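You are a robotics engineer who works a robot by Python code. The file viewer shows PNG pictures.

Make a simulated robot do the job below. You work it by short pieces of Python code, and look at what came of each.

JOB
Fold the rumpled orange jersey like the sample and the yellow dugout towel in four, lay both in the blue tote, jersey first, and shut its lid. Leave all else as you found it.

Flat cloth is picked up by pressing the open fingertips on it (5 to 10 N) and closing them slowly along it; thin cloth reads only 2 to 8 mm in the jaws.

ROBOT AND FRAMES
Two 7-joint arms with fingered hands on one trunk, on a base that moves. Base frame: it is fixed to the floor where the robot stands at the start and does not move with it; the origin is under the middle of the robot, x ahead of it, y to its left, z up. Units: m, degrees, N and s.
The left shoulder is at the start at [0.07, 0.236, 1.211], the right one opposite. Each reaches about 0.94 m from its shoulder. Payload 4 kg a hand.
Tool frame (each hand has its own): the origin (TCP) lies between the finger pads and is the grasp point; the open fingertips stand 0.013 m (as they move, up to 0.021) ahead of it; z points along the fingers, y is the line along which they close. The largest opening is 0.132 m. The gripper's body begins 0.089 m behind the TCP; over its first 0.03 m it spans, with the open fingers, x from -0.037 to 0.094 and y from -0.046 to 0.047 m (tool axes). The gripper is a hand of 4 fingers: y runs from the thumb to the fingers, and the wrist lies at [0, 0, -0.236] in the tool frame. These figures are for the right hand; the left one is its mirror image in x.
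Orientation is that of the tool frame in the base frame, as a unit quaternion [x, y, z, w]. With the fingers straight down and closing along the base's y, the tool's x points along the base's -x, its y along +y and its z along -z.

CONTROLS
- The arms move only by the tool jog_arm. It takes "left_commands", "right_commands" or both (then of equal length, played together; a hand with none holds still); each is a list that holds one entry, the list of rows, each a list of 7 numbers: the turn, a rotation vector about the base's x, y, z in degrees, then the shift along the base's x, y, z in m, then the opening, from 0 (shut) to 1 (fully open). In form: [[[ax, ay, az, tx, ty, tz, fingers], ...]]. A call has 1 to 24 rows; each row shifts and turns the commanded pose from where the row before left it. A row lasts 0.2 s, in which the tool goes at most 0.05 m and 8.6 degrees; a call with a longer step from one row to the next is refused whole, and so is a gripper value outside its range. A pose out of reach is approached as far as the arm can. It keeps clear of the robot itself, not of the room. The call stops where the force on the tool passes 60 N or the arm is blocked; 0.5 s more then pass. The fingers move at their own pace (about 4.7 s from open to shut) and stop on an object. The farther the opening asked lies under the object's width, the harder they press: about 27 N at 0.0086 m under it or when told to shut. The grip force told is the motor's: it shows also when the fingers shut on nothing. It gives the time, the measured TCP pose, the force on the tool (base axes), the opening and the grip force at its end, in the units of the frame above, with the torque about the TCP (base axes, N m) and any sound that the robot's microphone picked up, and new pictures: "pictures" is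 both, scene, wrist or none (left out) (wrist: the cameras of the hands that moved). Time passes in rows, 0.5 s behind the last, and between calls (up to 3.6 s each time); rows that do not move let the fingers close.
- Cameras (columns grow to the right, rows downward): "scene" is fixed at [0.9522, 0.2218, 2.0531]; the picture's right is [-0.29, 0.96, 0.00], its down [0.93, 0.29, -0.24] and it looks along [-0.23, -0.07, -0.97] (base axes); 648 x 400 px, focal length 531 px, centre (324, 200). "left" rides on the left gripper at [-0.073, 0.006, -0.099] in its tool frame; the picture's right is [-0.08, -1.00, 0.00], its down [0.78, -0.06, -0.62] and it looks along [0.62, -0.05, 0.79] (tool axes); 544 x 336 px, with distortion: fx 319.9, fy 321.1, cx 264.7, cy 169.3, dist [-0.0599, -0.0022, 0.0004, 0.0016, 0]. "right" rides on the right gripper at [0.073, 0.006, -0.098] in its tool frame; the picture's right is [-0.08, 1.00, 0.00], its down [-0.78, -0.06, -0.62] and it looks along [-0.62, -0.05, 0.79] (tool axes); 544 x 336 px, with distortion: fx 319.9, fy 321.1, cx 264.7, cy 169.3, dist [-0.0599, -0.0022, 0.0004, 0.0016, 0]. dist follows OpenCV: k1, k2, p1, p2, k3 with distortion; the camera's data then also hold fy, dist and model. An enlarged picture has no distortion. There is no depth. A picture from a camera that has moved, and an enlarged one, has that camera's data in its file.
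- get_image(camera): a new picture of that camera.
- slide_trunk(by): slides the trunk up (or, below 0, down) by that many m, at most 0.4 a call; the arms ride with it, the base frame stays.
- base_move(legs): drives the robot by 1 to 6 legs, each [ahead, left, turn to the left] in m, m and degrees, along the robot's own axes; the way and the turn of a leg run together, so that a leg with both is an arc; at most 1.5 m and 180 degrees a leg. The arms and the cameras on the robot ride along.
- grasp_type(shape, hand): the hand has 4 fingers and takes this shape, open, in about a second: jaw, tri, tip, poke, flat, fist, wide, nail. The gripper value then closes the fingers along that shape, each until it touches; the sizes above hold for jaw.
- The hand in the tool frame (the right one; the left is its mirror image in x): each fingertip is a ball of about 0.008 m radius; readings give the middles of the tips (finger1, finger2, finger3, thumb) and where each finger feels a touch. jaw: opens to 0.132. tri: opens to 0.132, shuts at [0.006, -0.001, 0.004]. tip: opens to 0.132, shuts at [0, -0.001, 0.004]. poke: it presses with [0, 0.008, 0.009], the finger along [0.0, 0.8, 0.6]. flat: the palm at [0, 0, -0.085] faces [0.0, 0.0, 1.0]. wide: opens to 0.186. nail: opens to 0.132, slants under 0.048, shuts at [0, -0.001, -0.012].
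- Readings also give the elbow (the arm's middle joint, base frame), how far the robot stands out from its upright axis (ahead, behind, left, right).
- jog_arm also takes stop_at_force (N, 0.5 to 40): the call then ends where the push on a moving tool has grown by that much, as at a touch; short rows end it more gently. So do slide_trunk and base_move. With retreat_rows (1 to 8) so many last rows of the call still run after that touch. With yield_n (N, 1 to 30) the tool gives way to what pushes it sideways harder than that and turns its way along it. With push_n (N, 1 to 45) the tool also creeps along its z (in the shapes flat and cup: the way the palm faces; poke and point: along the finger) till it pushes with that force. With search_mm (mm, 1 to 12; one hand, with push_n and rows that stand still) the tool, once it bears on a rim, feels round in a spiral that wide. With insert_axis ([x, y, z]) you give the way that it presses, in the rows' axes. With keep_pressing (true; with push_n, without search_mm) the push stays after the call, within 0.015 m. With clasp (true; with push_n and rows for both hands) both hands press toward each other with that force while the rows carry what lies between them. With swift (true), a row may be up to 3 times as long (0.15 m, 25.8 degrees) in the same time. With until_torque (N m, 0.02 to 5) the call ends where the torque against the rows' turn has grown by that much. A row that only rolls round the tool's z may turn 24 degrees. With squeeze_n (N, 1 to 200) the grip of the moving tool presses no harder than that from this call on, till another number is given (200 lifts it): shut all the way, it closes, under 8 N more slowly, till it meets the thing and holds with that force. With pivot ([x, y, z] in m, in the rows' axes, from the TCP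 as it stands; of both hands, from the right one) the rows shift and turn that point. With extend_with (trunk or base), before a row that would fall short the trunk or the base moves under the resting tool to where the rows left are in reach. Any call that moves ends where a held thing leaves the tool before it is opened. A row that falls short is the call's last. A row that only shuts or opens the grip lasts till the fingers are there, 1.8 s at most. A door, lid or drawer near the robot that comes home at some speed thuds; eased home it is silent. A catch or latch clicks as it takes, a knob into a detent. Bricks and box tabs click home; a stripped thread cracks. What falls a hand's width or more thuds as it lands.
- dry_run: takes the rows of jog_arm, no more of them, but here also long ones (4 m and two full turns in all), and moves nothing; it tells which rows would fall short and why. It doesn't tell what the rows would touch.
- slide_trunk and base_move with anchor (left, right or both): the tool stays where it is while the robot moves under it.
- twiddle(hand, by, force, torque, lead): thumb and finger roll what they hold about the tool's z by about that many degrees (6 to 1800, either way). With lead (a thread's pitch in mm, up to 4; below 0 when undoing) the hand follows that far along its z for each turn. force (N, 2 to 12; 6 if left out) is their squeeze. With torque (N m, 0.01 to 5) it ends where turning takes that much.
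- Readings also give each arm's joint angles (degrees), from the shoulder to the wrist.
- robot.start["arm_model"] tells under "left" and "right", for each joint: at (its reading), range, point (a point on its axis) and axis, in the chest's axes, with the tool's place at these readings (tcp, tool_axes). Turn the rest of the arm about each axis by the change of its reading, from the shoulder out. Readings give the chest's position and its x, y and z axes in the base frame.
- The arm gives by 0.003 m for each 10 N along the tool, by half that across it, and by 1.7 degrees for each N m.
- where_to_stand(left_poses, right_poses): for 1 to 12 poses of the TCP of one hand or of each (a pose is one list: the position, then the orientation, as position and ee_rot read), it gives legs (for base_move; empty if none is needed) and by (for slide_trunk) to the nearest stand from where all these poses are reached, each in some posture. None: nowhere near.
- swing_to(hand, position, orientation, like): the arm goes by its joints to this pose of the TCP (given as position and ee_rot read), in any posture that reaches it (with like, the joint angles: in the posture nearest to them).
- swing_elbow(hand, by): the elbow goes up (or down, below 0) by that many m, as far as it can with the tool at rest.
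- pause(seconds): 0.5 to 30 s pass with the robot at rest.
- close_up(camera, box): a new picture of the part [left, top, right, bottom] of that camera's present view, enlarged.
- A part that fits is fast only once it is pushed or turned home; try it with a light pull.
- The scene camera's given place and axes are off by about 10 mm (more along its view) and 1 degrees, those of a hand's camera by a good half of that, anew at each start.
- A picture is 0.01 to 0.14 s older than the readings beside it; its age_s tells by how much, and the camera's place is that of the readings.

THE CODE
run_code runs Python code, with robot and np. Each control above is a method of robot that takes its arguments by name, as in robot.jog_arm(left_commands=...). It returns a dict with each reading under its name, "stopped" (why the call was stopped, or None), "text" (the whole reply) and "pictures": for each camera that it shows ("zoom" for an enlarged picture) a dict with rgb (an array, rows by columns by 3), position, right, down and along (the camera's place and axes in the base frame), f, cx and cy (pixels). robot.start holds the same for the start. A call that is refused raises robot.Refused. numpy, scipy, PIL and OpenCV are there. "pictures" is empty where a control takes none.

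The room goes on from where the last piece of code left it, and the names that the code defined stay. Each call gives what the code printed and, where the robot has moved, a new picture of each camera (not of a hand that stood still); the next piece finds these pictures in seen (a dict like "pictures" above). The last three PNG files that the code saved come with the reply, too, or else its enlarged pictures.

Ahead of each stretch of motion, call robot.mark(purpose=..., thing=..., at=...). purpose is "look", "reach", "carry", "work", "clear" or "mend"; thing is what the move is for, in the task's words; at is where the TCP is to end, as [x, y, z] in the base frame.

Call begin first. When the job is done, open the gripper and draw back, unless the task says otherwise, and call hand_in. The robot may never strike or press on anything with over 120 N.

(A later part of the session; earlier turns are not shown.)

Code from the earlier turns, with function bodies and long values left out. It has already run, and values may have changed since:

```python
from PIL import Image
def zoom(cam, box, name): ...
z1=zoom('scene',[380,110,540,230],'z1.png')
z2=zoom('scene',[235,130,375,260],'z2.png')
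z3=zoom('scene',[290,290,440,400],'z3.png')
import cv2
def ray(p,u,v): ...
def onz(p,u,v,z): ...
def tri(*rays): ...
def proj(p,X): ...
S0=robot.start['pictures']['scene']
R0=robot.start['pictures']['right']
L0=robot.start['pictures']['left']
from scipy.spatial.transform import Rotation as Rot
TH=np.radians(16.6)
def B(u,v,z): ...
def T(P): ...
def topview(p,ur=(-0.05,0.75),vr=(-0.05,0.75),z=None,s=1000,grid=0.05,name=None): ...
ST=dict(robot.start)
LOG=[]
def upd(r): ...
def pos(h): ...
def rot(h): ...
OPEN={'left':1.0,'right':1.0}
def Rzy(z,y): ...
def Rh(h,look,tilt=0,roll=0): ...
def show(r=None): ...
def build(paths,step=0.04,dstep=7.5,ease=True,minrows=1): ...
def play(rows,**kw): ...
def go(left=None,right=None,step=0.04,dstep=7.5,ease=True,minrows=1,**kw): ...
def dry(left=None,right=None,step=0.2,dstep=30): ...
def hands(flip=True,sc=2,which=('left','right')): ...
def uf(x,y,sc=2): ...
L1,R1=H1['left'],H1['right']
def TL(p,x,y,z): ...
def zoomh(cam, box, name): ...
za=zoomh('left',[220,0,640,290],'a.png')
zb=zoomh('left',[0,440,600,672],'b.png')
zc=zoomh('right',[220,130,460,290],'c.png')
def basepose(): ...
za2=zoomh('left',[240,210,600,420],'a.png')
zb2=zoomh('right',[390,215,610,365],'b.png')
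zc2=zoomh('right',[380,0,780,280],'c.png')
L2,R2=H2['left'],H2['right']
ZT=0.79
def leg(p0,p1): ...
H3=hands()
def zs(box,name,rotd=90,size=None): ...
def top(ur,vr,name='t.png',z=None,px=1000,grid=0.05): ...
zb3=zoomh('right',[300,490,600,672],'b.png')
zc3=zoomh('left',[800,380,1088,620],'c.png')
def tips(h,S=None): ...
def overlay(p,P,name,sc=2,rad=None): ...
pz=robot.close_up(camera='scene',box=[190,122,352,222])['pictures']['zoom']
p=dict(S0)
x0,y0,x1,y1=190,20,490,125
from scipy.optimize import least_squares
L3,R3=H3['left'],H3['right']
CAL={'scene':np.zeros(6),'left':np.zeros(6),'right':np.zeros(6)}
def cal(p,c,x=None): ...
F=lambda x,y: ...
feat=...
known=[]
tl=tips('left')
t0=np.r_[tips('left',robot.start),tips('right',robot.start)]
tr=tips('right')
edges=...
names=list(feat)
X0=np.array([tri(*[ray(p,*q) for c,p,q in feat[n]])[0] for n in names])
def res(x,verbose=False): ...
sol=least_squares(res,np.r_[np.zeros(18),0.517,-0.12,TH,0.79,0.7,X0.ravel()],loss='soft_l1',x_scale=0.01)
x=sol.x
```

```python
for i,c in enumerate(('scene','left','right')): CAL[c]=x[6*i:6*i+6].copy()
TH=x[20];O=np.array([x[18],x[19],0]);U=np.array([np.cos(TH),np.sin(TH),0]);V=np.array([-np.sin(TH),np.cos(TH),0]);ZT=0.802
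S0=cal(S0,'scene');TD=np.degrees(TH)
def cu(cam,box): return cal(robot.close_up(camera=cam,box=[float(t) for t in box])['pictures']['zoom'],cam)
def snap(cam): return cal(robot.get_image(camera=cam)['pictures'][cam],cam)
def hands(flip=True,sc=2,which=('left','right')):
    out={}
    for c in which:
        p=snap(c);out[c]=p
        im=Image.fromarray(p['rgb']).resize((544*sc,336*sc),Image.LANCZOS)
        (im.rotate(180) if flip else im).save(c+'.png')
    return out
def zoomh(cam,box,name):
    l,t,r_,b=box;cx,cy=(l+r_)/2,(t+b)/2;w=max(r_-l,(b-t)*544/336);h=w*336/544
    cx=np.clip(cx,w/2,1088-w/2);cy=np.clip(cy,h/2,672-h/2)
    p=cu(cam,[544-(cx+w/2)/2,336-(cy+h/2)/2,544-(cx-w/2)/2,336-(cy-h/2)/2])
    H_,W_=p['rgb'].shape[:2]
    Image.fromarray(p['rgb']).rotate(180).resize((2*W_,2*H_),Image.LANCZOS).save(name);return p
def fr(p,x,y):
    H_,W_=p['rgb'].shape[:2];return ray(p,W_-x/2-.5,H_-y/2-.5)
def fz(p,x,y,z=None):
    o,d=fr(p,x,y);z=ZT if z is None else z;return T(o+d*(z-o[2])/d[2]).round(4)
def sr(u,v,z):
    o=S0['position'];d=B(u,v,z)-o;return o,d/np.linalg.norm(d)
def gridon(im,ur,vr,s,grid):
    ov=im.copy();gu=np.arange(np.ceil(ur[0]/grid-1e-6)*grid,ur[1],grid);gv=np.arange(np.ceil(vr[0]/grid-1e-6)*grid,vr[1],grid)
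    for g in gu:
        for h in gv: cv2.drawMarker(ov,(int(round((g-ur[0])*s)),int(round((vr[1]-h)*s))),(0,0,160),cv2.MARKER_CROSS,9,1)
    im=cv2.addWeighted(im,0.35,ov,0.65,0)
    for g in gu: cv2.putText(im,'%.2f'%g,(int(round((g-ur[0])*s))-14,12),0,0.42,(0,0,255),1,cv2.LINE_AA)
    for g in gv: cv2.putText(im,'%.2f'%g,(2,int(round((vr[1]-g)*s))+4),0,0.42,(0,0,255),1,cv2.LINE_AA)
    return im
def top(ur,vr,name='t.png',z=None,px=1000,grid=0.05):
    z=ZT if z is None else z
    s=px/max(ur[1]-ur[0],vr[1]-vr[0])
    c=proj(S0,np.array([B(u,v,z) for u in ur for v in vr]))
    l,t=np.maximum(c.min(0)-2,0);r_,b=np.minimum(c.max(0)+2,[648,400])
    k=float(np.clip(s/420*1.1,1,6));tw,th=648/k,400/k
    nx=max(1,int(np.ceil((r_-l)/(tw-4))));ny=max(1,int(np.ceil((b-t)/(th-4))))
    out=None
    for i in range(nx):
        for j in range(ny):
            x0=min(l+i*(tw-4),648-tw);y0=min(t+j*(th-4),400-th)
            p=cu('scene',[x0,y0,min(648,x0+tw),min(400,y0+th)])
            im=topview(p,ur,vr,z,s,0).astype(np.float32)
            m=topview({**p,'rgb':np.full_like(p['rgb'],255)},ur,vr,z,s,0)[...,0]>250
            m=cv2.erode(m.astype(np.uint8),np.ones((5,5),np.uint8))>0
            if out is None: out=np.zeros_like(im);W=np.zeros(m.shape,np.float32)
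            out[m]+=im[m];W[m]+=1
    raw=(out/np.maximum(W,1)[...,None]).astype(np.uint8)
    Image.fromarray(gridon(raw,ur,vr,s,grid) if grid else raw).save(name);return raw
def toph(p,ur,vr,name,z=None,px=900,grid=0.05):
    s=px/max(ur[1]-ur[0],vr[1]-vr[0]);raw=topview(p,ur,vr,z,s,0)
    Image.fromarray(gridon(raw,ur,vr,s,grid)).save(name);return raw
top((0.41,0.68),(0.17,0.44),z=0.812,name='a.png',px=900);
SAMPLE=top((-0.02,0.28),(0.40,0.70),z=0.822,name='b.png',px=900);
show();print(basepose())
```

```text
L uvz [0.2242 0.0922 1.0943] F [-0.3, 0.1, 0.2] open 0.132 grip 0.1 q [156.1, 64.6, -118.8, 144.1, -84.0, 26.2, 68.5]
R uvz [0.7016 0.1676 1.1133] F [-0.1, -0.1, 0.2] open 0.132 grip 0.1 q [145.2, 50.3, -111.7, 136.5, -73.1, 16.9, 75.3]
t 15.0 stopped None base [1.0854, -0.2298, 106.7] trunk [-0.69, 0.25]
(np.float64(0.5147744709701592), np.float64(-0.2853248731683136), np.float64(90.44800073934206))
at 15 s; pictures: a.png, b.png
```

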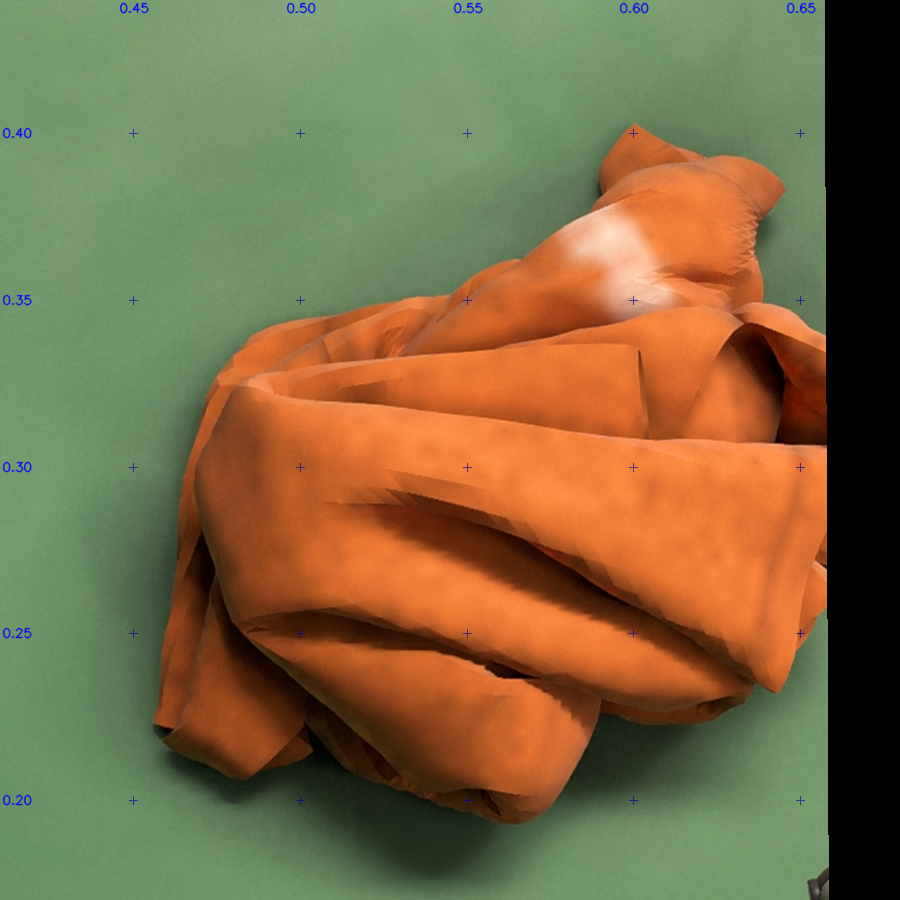

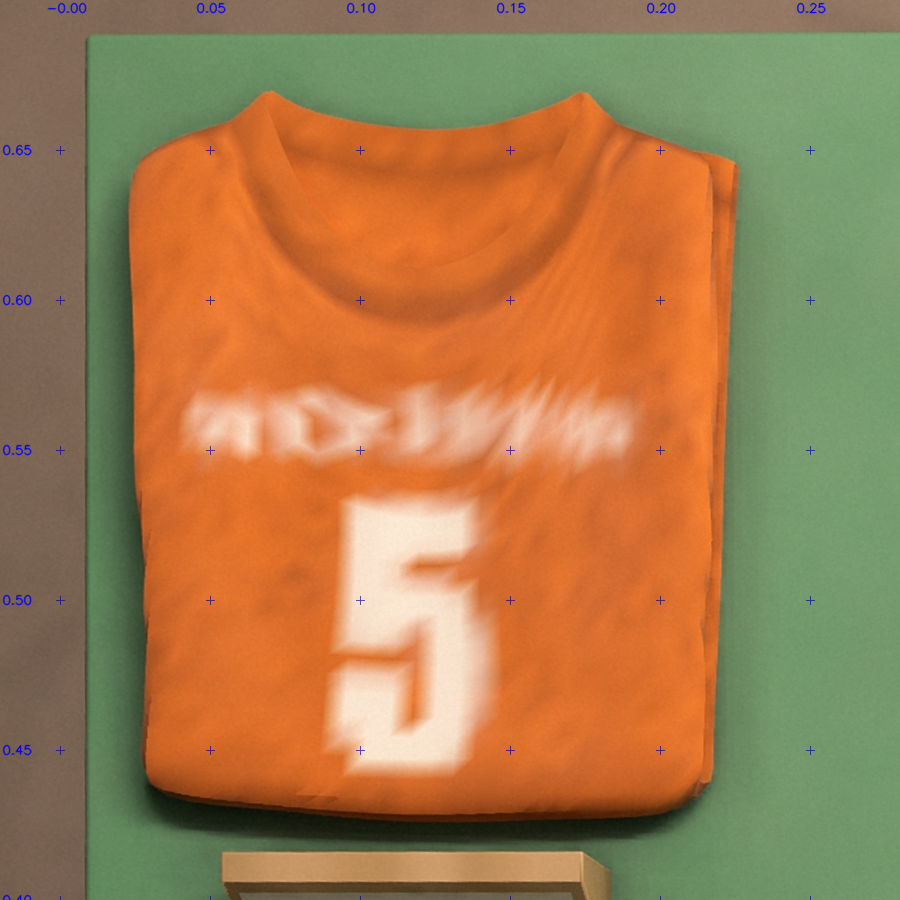

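```python
p=cu('scene',[0,180,356,400]);Image.fromarray(p['rgb']).resize((1296,800),Image.LANCZOS).save('a.png')
for z in (0.2,0.8,1.0,1.2,1.3,1.4): print(z,T(onz(S0,125,300,z)).round(3),T(onz(S0,152,330,z)).round(3))
def Rt(h,look=90,tilt=0,roll=0): return Rh(h,look+TD,tilt,roll)
Lp=[(B(0.47,0.19,0.93),Rt('left',90,15),0.6),(B(0.48,0.215,0.82),Rt('left',90,15),0.6),(B(0.40,0.3,1.33),Rt('left',90,45),0)]
Rp=[(B(0.62,0.385,0.93),Rt('right',80,10),0.6),(B(0.62,0.385,0.82),Rt('right',80,10),0.6),(B(0.68,0.3,1.33),Rt('right',90,45),0)]
dry(Lp,Rp);
```

```text
0.2 [ 0.416 -0.462  0.2  ] [ 0.515 -0.362  0.2  ]
0.8 [ 0.444 -0.252  0.8  ] [ 0.511 -0.184  0.8  ]
1.0 [ 0.454 -0.182  1.   ] [ 0.51  -0.125  1.   ]
1.2 [ 0.463 -0.112  1.2  ] [ 0.509 -0.065  1.2  ]
1.3 [ 0.468 -0.077  1.3  ] [ 0.508 -0.036  1.3  ]
1.4 [ 0.473 -0.042  1.4  ] [ 0.508 -0.006  1.4  ]
48 rows: every row is in reach
left fingertips at the last pose, as now bent (base frame): [[0.887, 0.31, 1.31], [0.882, 0.326, 1.326], [0.878, 0.341, 1.342], [0.738, 0.283, 1.327]]
right fingertips at the last pose, as now bent (base frame): [[1.013, 0.347, 1.31], [1.009, 0.363, 1.326], [1.004, 0.378, 1.342], [1.152, 0.404, 1.326]]
at 15 s; pictures: scene, a.png
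```

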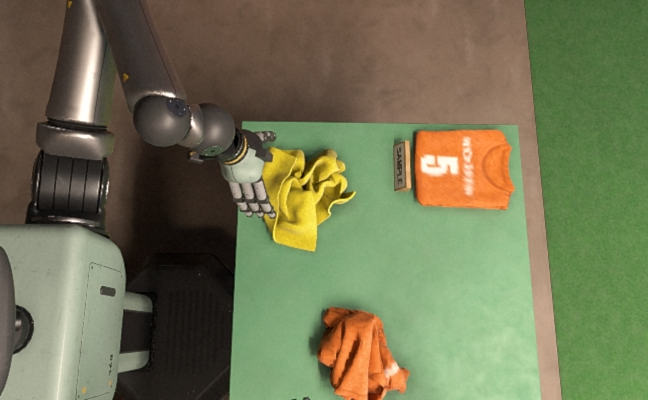

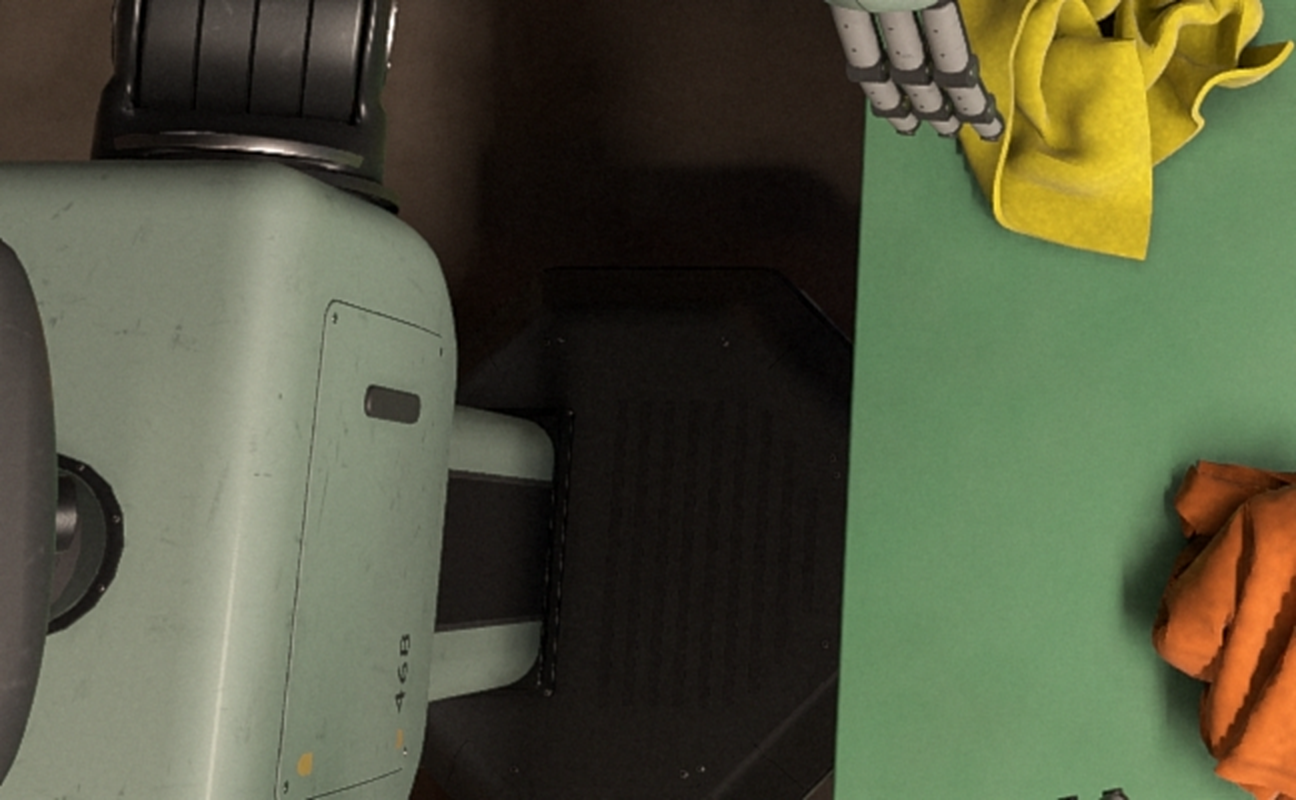

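```python
robot.mark(purpose='reach',thing='rumpled orange jersey',at=B(0.62,0.375,0.95).tolist())
r=go([(B(0.45,0.16,0.94),Rt('left',90,5),0.75)],[(B(0.625,0.37,0.96),Rt('right',85,3),0.75)]);show()
H4=hands()
```

```text
L uvz [0.4506 0.1615 0.9394] F [-0.3, -0.4, 0.0] open 0.0998 grip 0.0 q [120.4, 18.1, -116.9, 119.9, -62.4, 12.0, 98.6]
R uvz [0.6257 0.3723 0.959 ] F [0.1, 0.1, 0.1] open 0.0974 grip 0.2 q [113.1, 11.0, -124.2, 69.7, -68.1, 28.3, 63.9]
t 18.0 stopped None base [1.0858, -0.2295, 106.7] trunk [-0.69, 0.25]
at 18 s; pictures: scene, right, left, left.png, right.png
```

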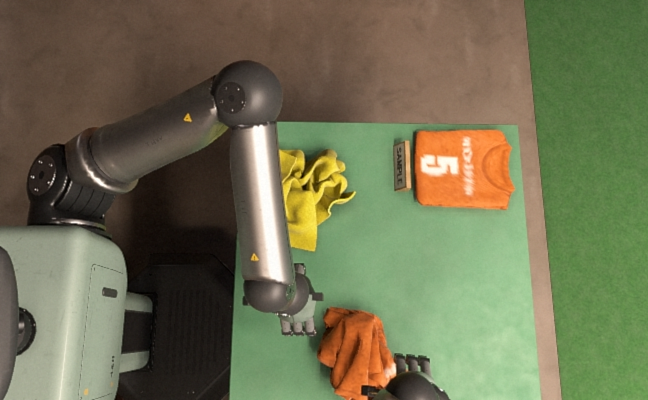

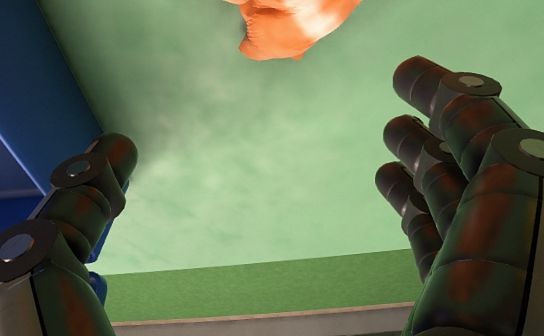

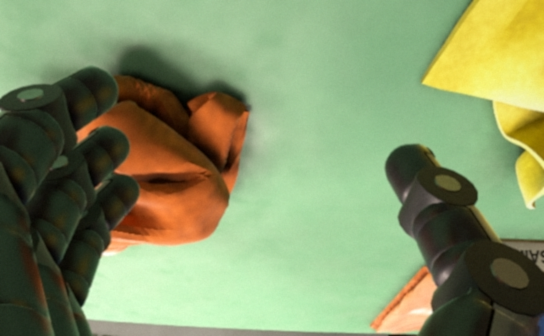

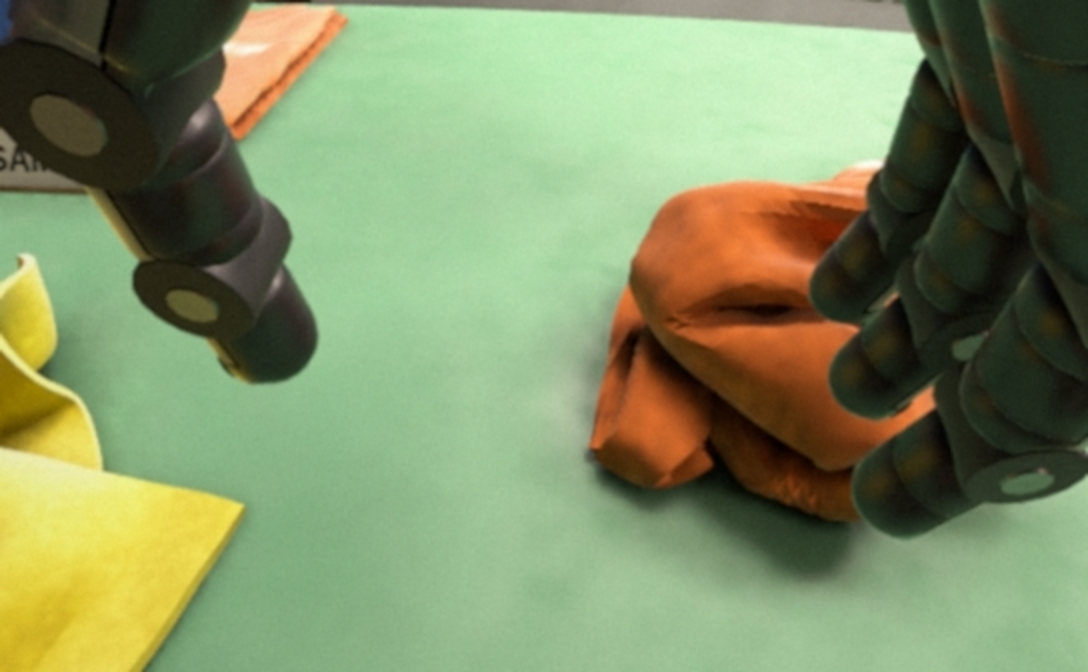

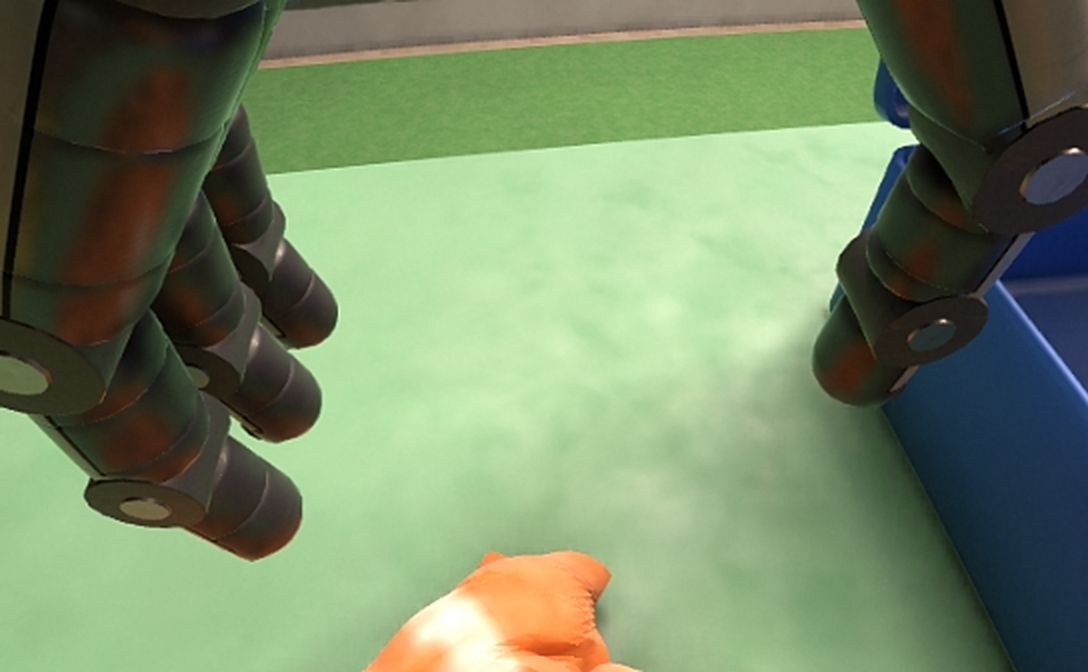

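```python
za4=zoomh('left',[540,290,860,520],'a.png');zb4=zoomh('right',[360,510,680,672],'b.png')
L4,R4=H4['left'],H4['right']
print(T(tri(fr(L4,592,450),sr(0.457,0.222,0.812))[0]),T(tri(fr(L4,660,488),sr(0.483,0.207,0.812))[0]),T(tri(fr(L4,713,466),sr(0.504,0.215,0.812))[0]))
print(T(tri(fr(R4,491,551),sr(0.600,0.403,0.812))[0]),T(tri(fr(R4,611,575),sr(0.645,0.383,0.812))[0]),T(tri(fr(R4,572,550),sr(0.63,0.393,0.812))[0]),T(tri(fr(R4,458,597),sr(0.596,0.378,0.812))[0]))
print(T(tips('left')).round(3),T(tips('right')).round(3),ST['left_fingertips'])
print(ST['text'])
```

```text
[0.45723648 0.22200442 0.81082136] [0.48344705 0.2068782  0.81139546] [0.50389123 0.21495751 0.81600219]
[0.60008438 0.4033692  0.80955583] [0.64353733 0.38131806 0.82291639] [0.62921224 0.39019224 0.82962411] [0.59167102 0.37028928 0.85749905]
[[0.507 0.138 0.932]
 [0.509 0.163 0.934]
 [0.507 0.185 0.936]
 [0.391 0.161 0.935]] [[0.566 0.355 0.953]
 [0.568 0.377 0.954]
 [0.57  0.401 0.955]
 [0.685 0.368 0.955]] [[-0.0241, 0.0568, 0.0048], [0.0006, 0.058, 0.005], [0.0231, 0.0569, 0.0053], [-0.0004, -0.0597, 0.0042]]
clock: 18.0
left_position: [0.8987, 0.1812, 0.9394]
left_ee_rot: [0.599, 0.799, 0.025, -0.035]
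left_contact_force: [-0.3, -0.4, 0.0]
left_torque: [0.05, -0.03, 0.0]
left_opening: 0.0998
left_finger_force: 0.0
left_shape: jaw
left_fingertips: [[-0.0241, 0.0568, 0.0048], [0.0006, 0.058, 0.005], [0.0231, 0.0569, 0.0053], [-0.0004, -0.0597, 0.0042]]
left_joint angles: [120.4, 18.1, -116.9, 119.9, -62.4, 12.0, 98.6]
left_elbow: [0.6749, 0.0343, 1.3699]
right_position: [1.0078, 0.4326, 0.959]
right_ee_rot: [0.772, -0.634, -0.022, -0.017]
right_contact_force: [0.1, 0.1, 0.1]
right_torque: [-0.03, 0.01, 0.0]
right_opening: 0.0974
right_finger_force: 0.2
right_shape: jaw
right_fingertips: [[0.0228, 0.0583, 0.0051], [0.0003, 0.0575, 0.0053], [-0.023, 0.0577, 0.0053], [-0.0006, -0.0591, 0.0039]]
right_joint angles: [113.1, 11.0, -124.2, 69.7, -68.1, 28.3, 63.9]
right_elbow: [1.236, 0.229, 1.3309]
left joints allow a turn about the tool's z of: [280.0, -70.0]
right joints allow a turn about the tool's z of: [110.0, -250.0]
trunk travel left (down, up): [-0.69, 0.25]
robot x, y, heading: [1.0858, -0.2295, 106.7]
stands out: [0.7, 0.29, 0.39, 0.36]
chest position: [1.0833, -0.2241, 1.2107]
chest axes: [[-0.2874, 0.9578, -0.0041], [-0.9578, -0.2874, -0.0001], [-0.0012, 0.0039, 1.0]]
at 18 s; pictures: a.png, b.png
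```

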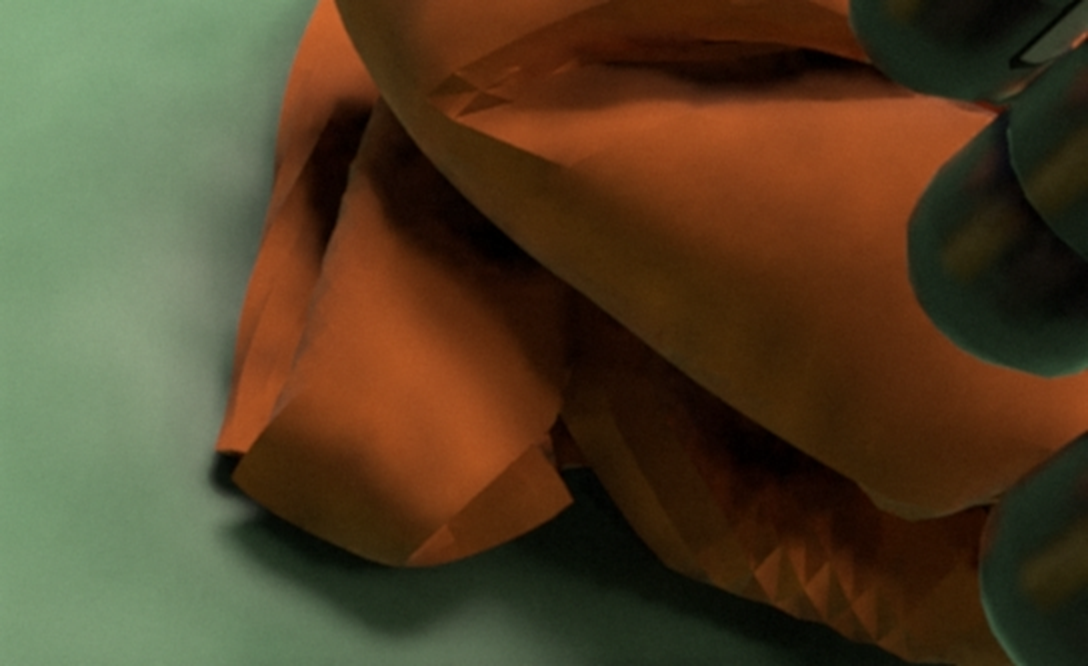

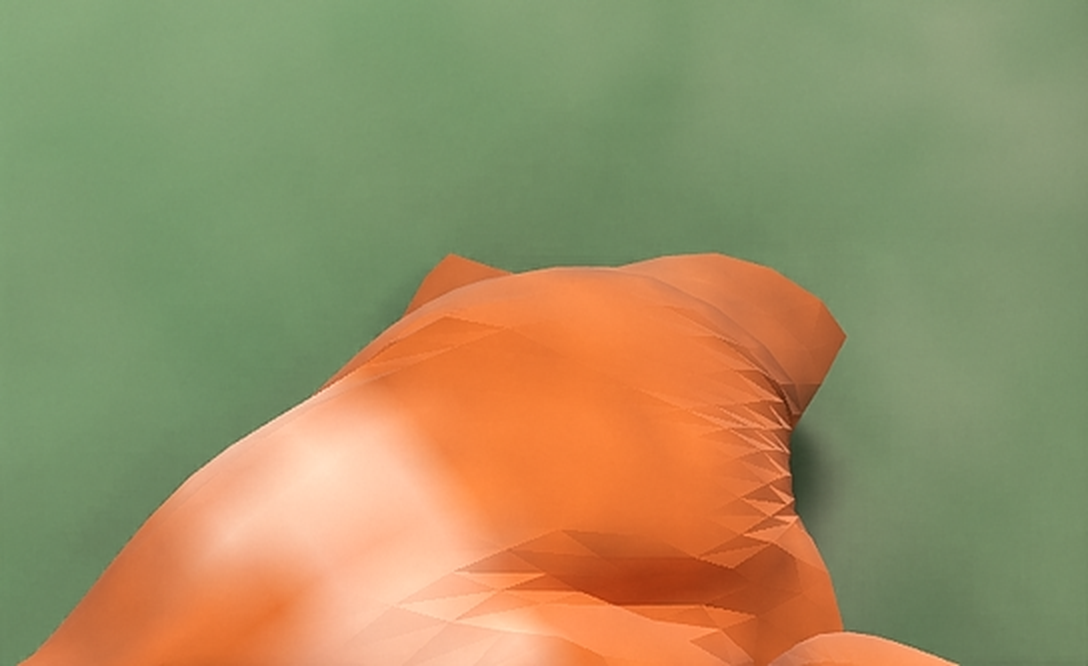

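```python
robot.mark(purpose='reach',thing='rumpled orange jersey',at=B(0.615,0.385,0.816).tolist())
RL=Rt('left',76,10);RR=Rt('right',72,0)
r=go([(B(0.468,0.185,0.865),RL,0.55),(B(0.479,0.218,0.832),RL,0.48)],[(B(0.617,0.387,0.88),RR,0.6),(B(0.616,0.386,0.828),RR,0.55)],step=0.025);show()
r=go([(B(0.481,0.226,0.812),RL,0.48)],[(B(0.616,0.386,0.808),RR,0.55)],step=0.004,ease=False,stop_at_force=3);show()
print(T(tips('left')).round(4),T(tips('right')).round(4));print(ST['text'])
H5=hands()
```

```text
L uvz [0.4792 0.2183 0.8315] F [0.0, -0.3, 0.2] open 0.0622 grip 0.1 q [107.8, 11.1, -125.2, 107.0, -53.1, -2.0, 78.6]
R uvz [0.6163 0.3852 0.8278] F [0.0, -0.3, 0.0] open 0.0744 grip 1.9 q [96.8, 4.1, -126.0, 52.8, -64.4, 26.0, 70.9]
t 19.9 stopped None base [1.0858, -0.2295, 106.7] trunk [-0.69, 0.25]
STOPPED stopped in row 5 (left hand): the force on the tool changed by as much as was asked; the commanded pose now lies on the row's line, as far along as the tool got
L uvz [0.4796 0.2219 0.8217] F [0.0, -0.4, 0.4] open 0.063 grip 0.0 q [106.4, 10.8, -125.6, 105.6, -52.6, -2.7, 77.7]
R uvz [0.6147 0.3859 0.8165] F [0.0, 0.1, -0.1] open 0.072 grip 0.1 q [95.4, 3.7, -126.2, 51.3, -63.7, 25.9, 70.4]
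t 21.6 stopped stopped in row 5 (left hand): the force on the tool changed by as much as was asked; the commanded pose now lies on the row's line, as far along as the tool got base [1.0858, -0.2295, 106.7] trunk [-0.689, 0.251]
[[0.5132 0.1917 0.8131]
 [0.5178 0.213  0.8167]
 [0.5234 0.2356 0.8215]
 [0.4399 0.2324 0.8188]] [[0.5662 0.3777 0.8117]
 [0.5725 0.3999 0.8114]
 [0.5795 0.4214 0.8108]
 [0.6582 0.3724 0.8123]]
clock: 21.6
left_position: [0.9097, 0.2473, 0.8217]
left_ee_rot: [0.69, 0.719, 0.061, -0.063]
left_contact_force: [0.0, -0.4, 0.4]
left_torque: [0.08, -0.03, 0.01]
left_opening: 0.063
left_finger_force: 0.0
left_shape: jaw
left_fingertips: [[-0.0224, 0.0398, 0.0048], [-0.0003, 0.0392, 0.0051], [0.0234, 0.0392, 0.0044], [0.0002, -0.0411, 0.0029]]
left_touch: [[-0.0282, 0.0409, 0.014], -, -, -]
left_joint angles: [106.4, 10.8, -125.6, 105.6, -52.6, -2.7, 77.7]
left_elbow: [0.704, 0.082, 1.2899]
right_position: [0.9935, 0.4426, 0.8165]
right_ee_rot: [-0.697, 0.717, -0.001, -0.002]
right_contact_force: [0.0, 0.1, -0.1]
right_torque: [-0.03, -0.01, 0.0]
right_opening: 0.072
right_finger_force: 0.1
right_shape: jaw
right_fingertips: [[0.0227, 0.0437, 0.005], [-0.0004, 0.0445, 0.0052], [-0.023, 0.0444, 0.0057], [-0.0005, -0.0455, 0.0041]]
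right_joint angles: [95.4, 3.7, -126.2, 51.3, -63.7, 25.9, 70.4]
right_elbow: [1.1869, 0.2389, 1.224]
left joints allow a turn about the tool's z of: [260.0, -100.0]
right joints allow a turn about the tool's z of: [120.0, -260.0]
trunk travel left (down, up): [-0.689, 0.251]
robot x, y, heading: [1.0858, -0.2295, 106.7]
stands out: [0.72, 0.29, 0.35, 0.32]
chest position: [1.0831, -0.2234, 1.2094]
chest axes: [[-0.2874, 0.9578, -0.0045], [-0.9578, -0.2874, -0.0001], [-0.0014, 0.0043, 1.0]]
stopped in row 5 (left hand): the force on the tool changed by as much as was asked; the commanded pose now lies on the row's line, as far along as the tool got
at 22 s; pictures: scene, right, left, left.png, right.png
```

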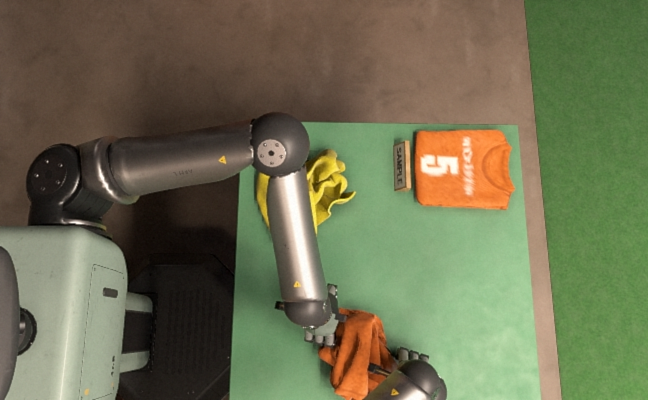

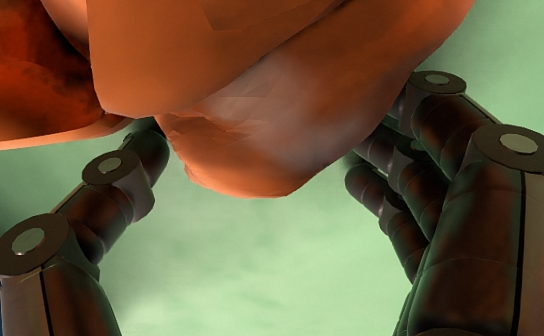

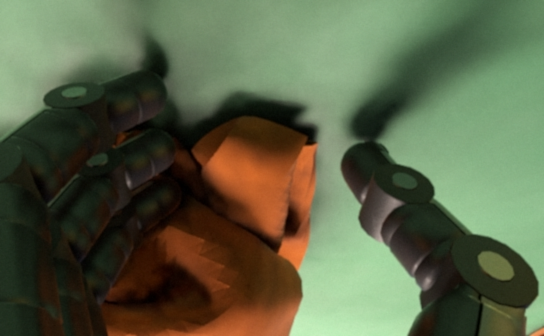

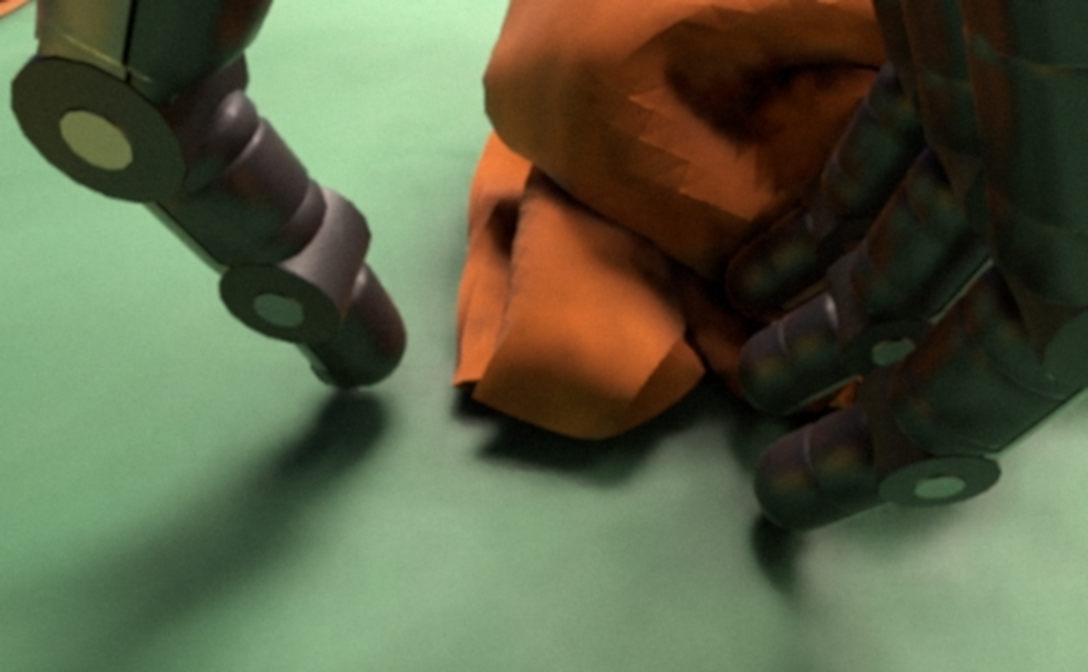

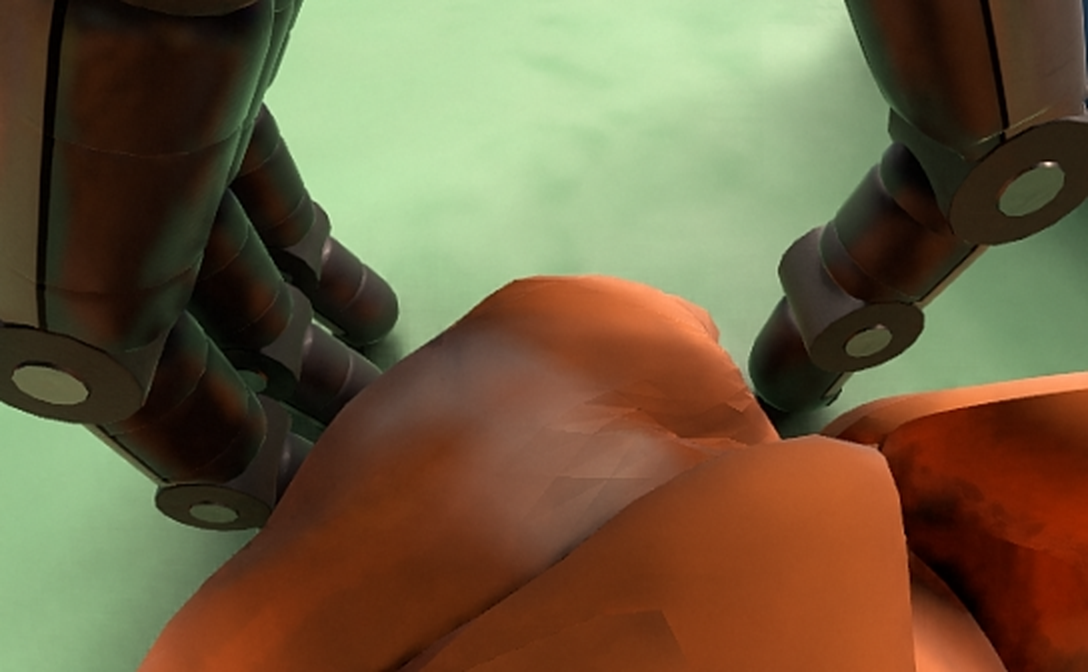

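```python
ZT=0.803
RL=Rt('left',78,4)
r=go([(B(0.479,0.229,0.8195),RL,0.42),(None,None,0.0)],[(B(0.615,0.386,0.8175),RR,0.45),(None,None,0.0)],step=0.004,dstep=3,ease=False);show()
def still(n,hs=('left','right'),g=None,**kw):
    return play({h:[[0,0,0,0,0,0,OPEN[h] if g is None else g]]*n for h in hs},**kw)
r=still(7);show();print([(h,ST.get(h+'_touch')) for h in('left','right')])
H6=hands()
```

```text
L uvz [0.4791 0.2287 0.8201] F [0.0, -0.1, 0.3] open 0.0216 grip 0.1 q [105.4, 9.4, -125.1, 98.7, -54.5, 6.3, 75.2]
R uvz [0.6163 0.3856 0.8173] F [0.4, 0.1, -0.1] open 0.0314 grip 0.1 q [95.5, 4.0, -126.0, 51.8, -63.8, 25.7, 70.4]
t 23.6 stopped None base [1.0858, -0.2295, 106.7] trunk [-0.689, 0.251]
L uvz [0.4791 0.2292 0.8204] F [-0.2, 0.0, 1.7] open 0.0 grip 27.0 q [105.4, 9.4, -125.1, 98.5, -54.4, 6.4, 74.9]
R uvz [0.6167 0.3853 0.8188] F [0.9, -0.3, 3.4] open 0.0 grip 27.6 q [95.6, 4.1, -126.0, 51.8, -63.8, 25.8, 70.4]
t 25.7 stopped None base [1.0858, -0.2295, 106.7] trunk [-0.689, 0.251]
[('left', [[-0.0282, 0.0409, 0.014], None, None, None]), ('right', [None, [-0.002, 0.0127, 0.0175], None, None])]
at 26 s; pictures: scene, right, left, left.png, right.png
```

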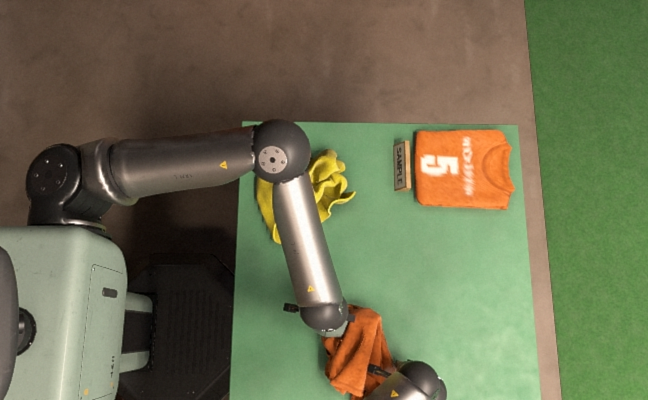

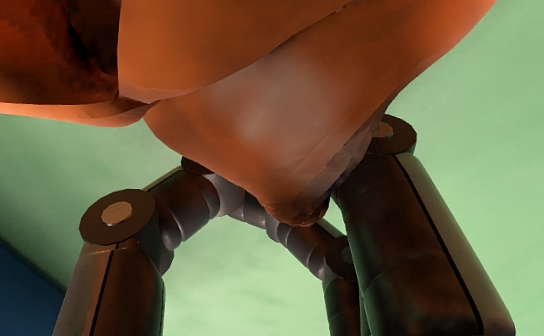

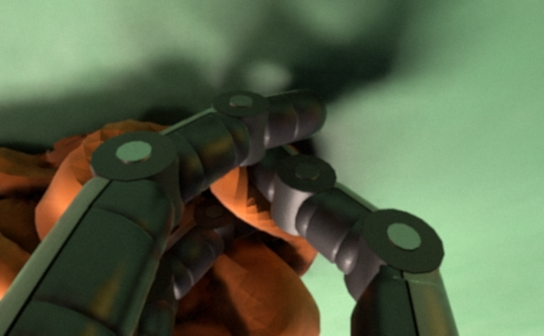

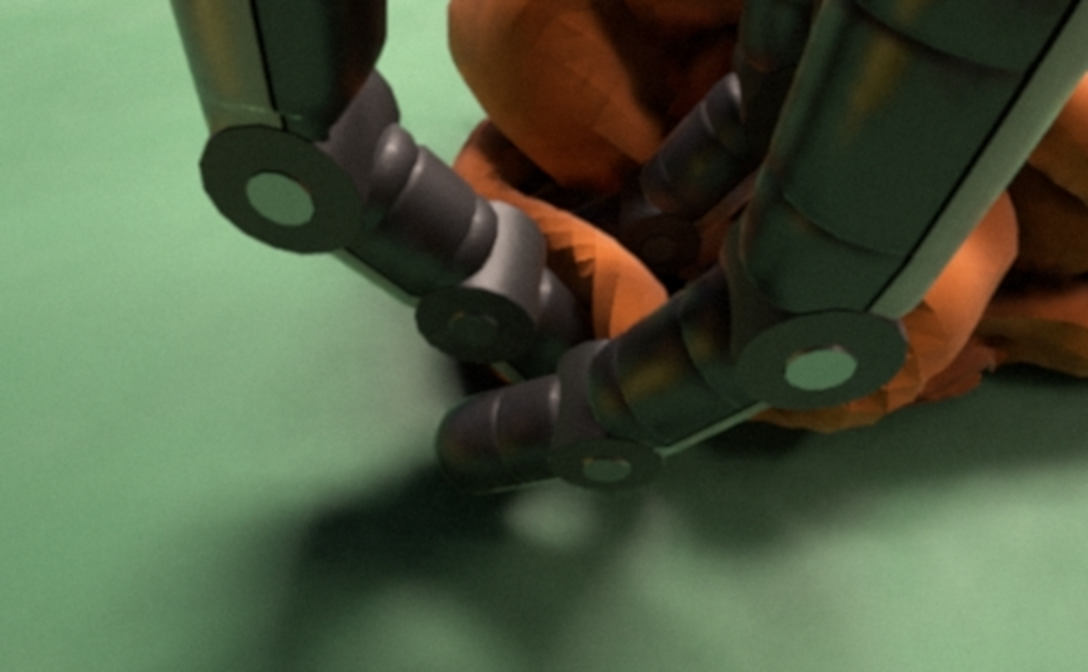

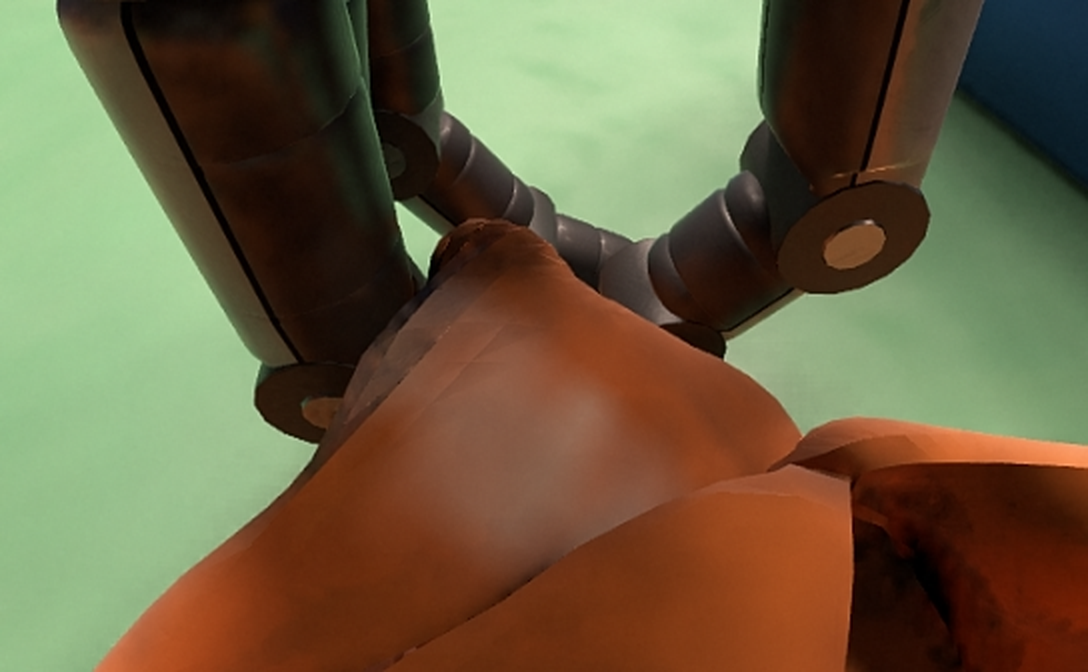

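```python
def upd(r):
    for h in('left','right'): ST.pop(h+'_touch',None)
    for k,v in r.items():
        if k not in('pictures',): ST[k]=v
    LOG.append({k:v for k,v in r.items() if k!='pictures'})
    return r
print(ST['left_fingertips'],ST['right_fingertips'])
robot.mark(purpose='work',thing='rumpled orange jersey',at=B(0.64,0.39,0.97).tolist())
r=go([(B(0.465,0.22,0.87),RL,0),(B(0.43,0.225,0.96),Rt('left',78,8),0)],[(B(0.622,0.39,0.87),RR,0),(B(0.635,0.39,0.96),Rt('right',76,8),0)],step=0.02);show();print(ST['text'])
H7=hands()
```

```text
[[-0.023, -0.0125, -0.0031], [0.0005, 0.012, 0.0069], [0.0234, -0.003, 0.0011], [0.0002, -0.0045, 0.0028]] [[0.0228, -0.0058, 0.0011], [-0.0003, 0.0125, 0.0078], [-0.0226, -0.0105, -0.0012], [0.0, -0.0037, 0.003]]
L uvz [0.4307 0.2262 0.9598] F [3.2, 2.7, 0.0] open 0.0 grip 26.8 q [122.3, 20.9, -119.7, 111.7, -61.5, 13.9, 76.2]
R uvz [0.6329 0.389  0.959 ] F [-3.2, -3.0, -0.3] open 0.0 grip 27.2 q [112.0, 12.0, -121.4, 70.0, -69.6, 21.0, 72.5]
t 28.8 stopped None base [1.0858, -0.2295, 106.7] trunk [-0.689, 0.251]
clock: 28.8
left_position: [0.8615, 0.2377, 0.9598]
left_ee_rot: [0.678, 0.732, 0.044, -0.051]
left_contact_force: [3.2, 2.7, 0.0]
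left_torque: [0.05, -0.04, -0.15]
left_opening: 0.0
left_finger_force: 26.8
left_shape: jaw
left_fingertips: [[-0.023, -0.0125, -0.0031], [-0.0009, 0.0144, 0.0081], [0.0229, -0.0023, 0.0013], [0.0, -0.0013, 0.0009]]
left_joint angles: [122.3, 20.9, -119.7, 111.7, -61.5, 13.9, 76.2]
left_elbow: [0.661, 0.0209, 1.375]
right_position: [1.0101, 0.4506, 0.959]
right_ee_rot: [0.717, -0.693, -0.05, -0.051]
right_contact_force: [-3.2, -3.0, -0.3]
right_torque: [0.01, 0.02, -0.12]
right_opening: 0.0
right_finger_force: 27.2
right_shape: jaw
right_fingertips: [[0.0228, -0.0058, 0.0011], [-0.0005, 0.0149, 0.0096], [-0.0232, -0.0099, -0.0021], [-0.0002, -0.0004, 0.0007]]
right_joint angles: [112.0, 12.0, -121.4, 70.0, -69.6, 21.0, 72.5]
right_elbow: [1.2399, 0.232, 1.3239]
left joints allow a turn about the tool's z of: [260.0, -100.0]
right joints allow a turn about the tool's z of: [110.0, -260.0]
trunk travel left (down, up): [-0.689, 0.251]
robot x, y, heading: [1.0858, -0.2295, 106.7]
stands out: [0.71, 0.29, 0.41, 0.36]
chest position: [1.0832, -0.2235, 1.2097]
chest axes: [[-0.2874, 0.9578, -0.0044], [-0.9578, -0.2874, -0.0001], [-0.0013, 0.0042, 1.0]]
at 30 s; pictures: scene, right, left, left.png, right.png
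```

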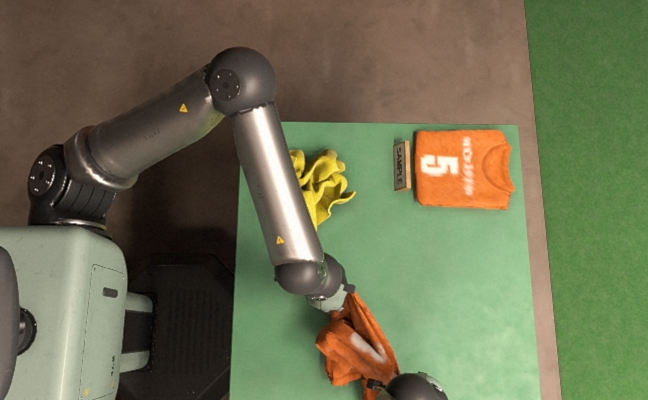

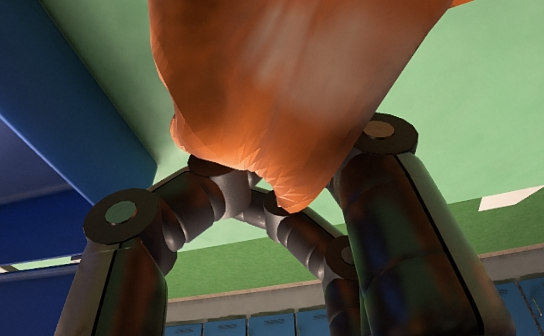

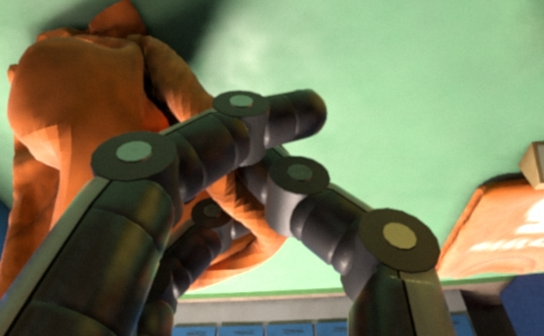

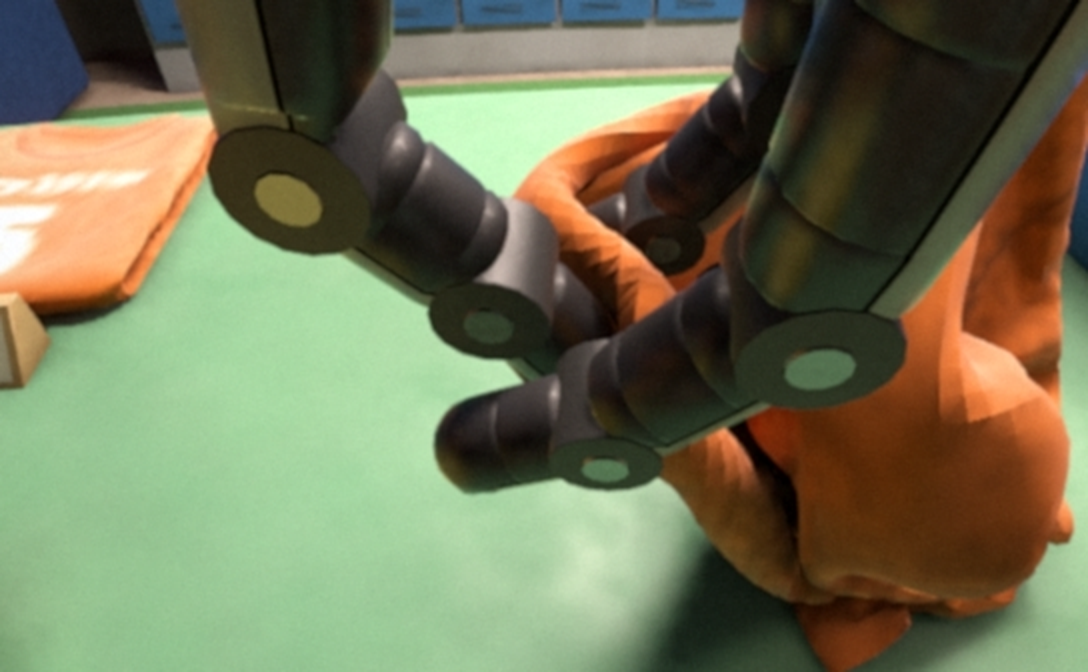

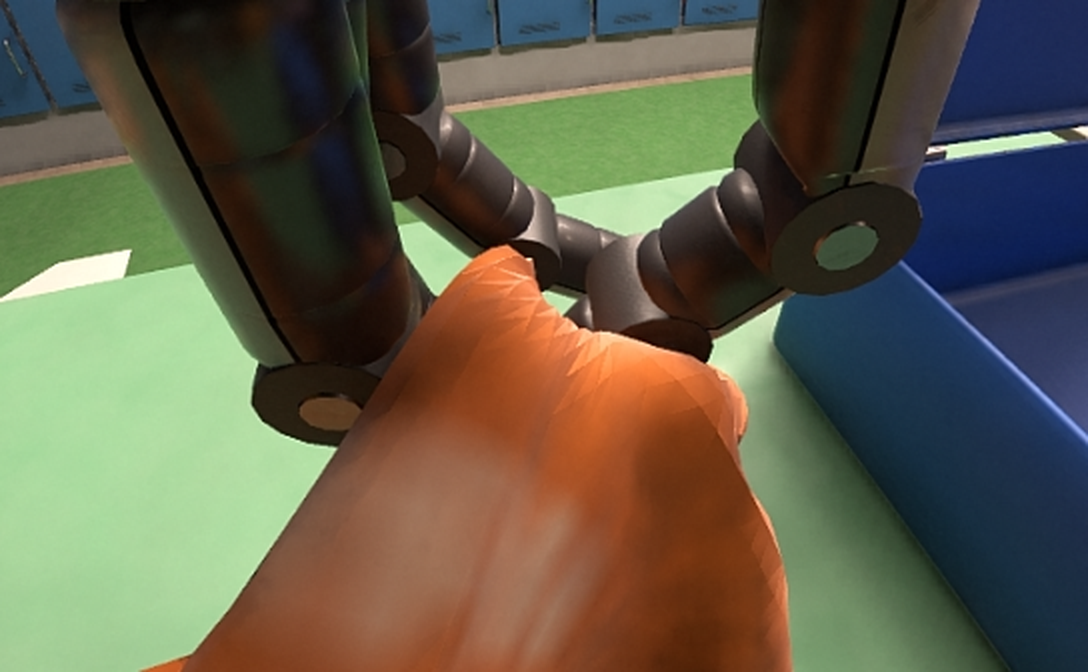

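```python
top((0.33,0.70),(0.12,0.49),z=0.92,name='a.png',px=900);
zoomh('left',[600,300,1088,672],'b.png');
```

```text
at 36 s; pictures: a.png, b.png
```

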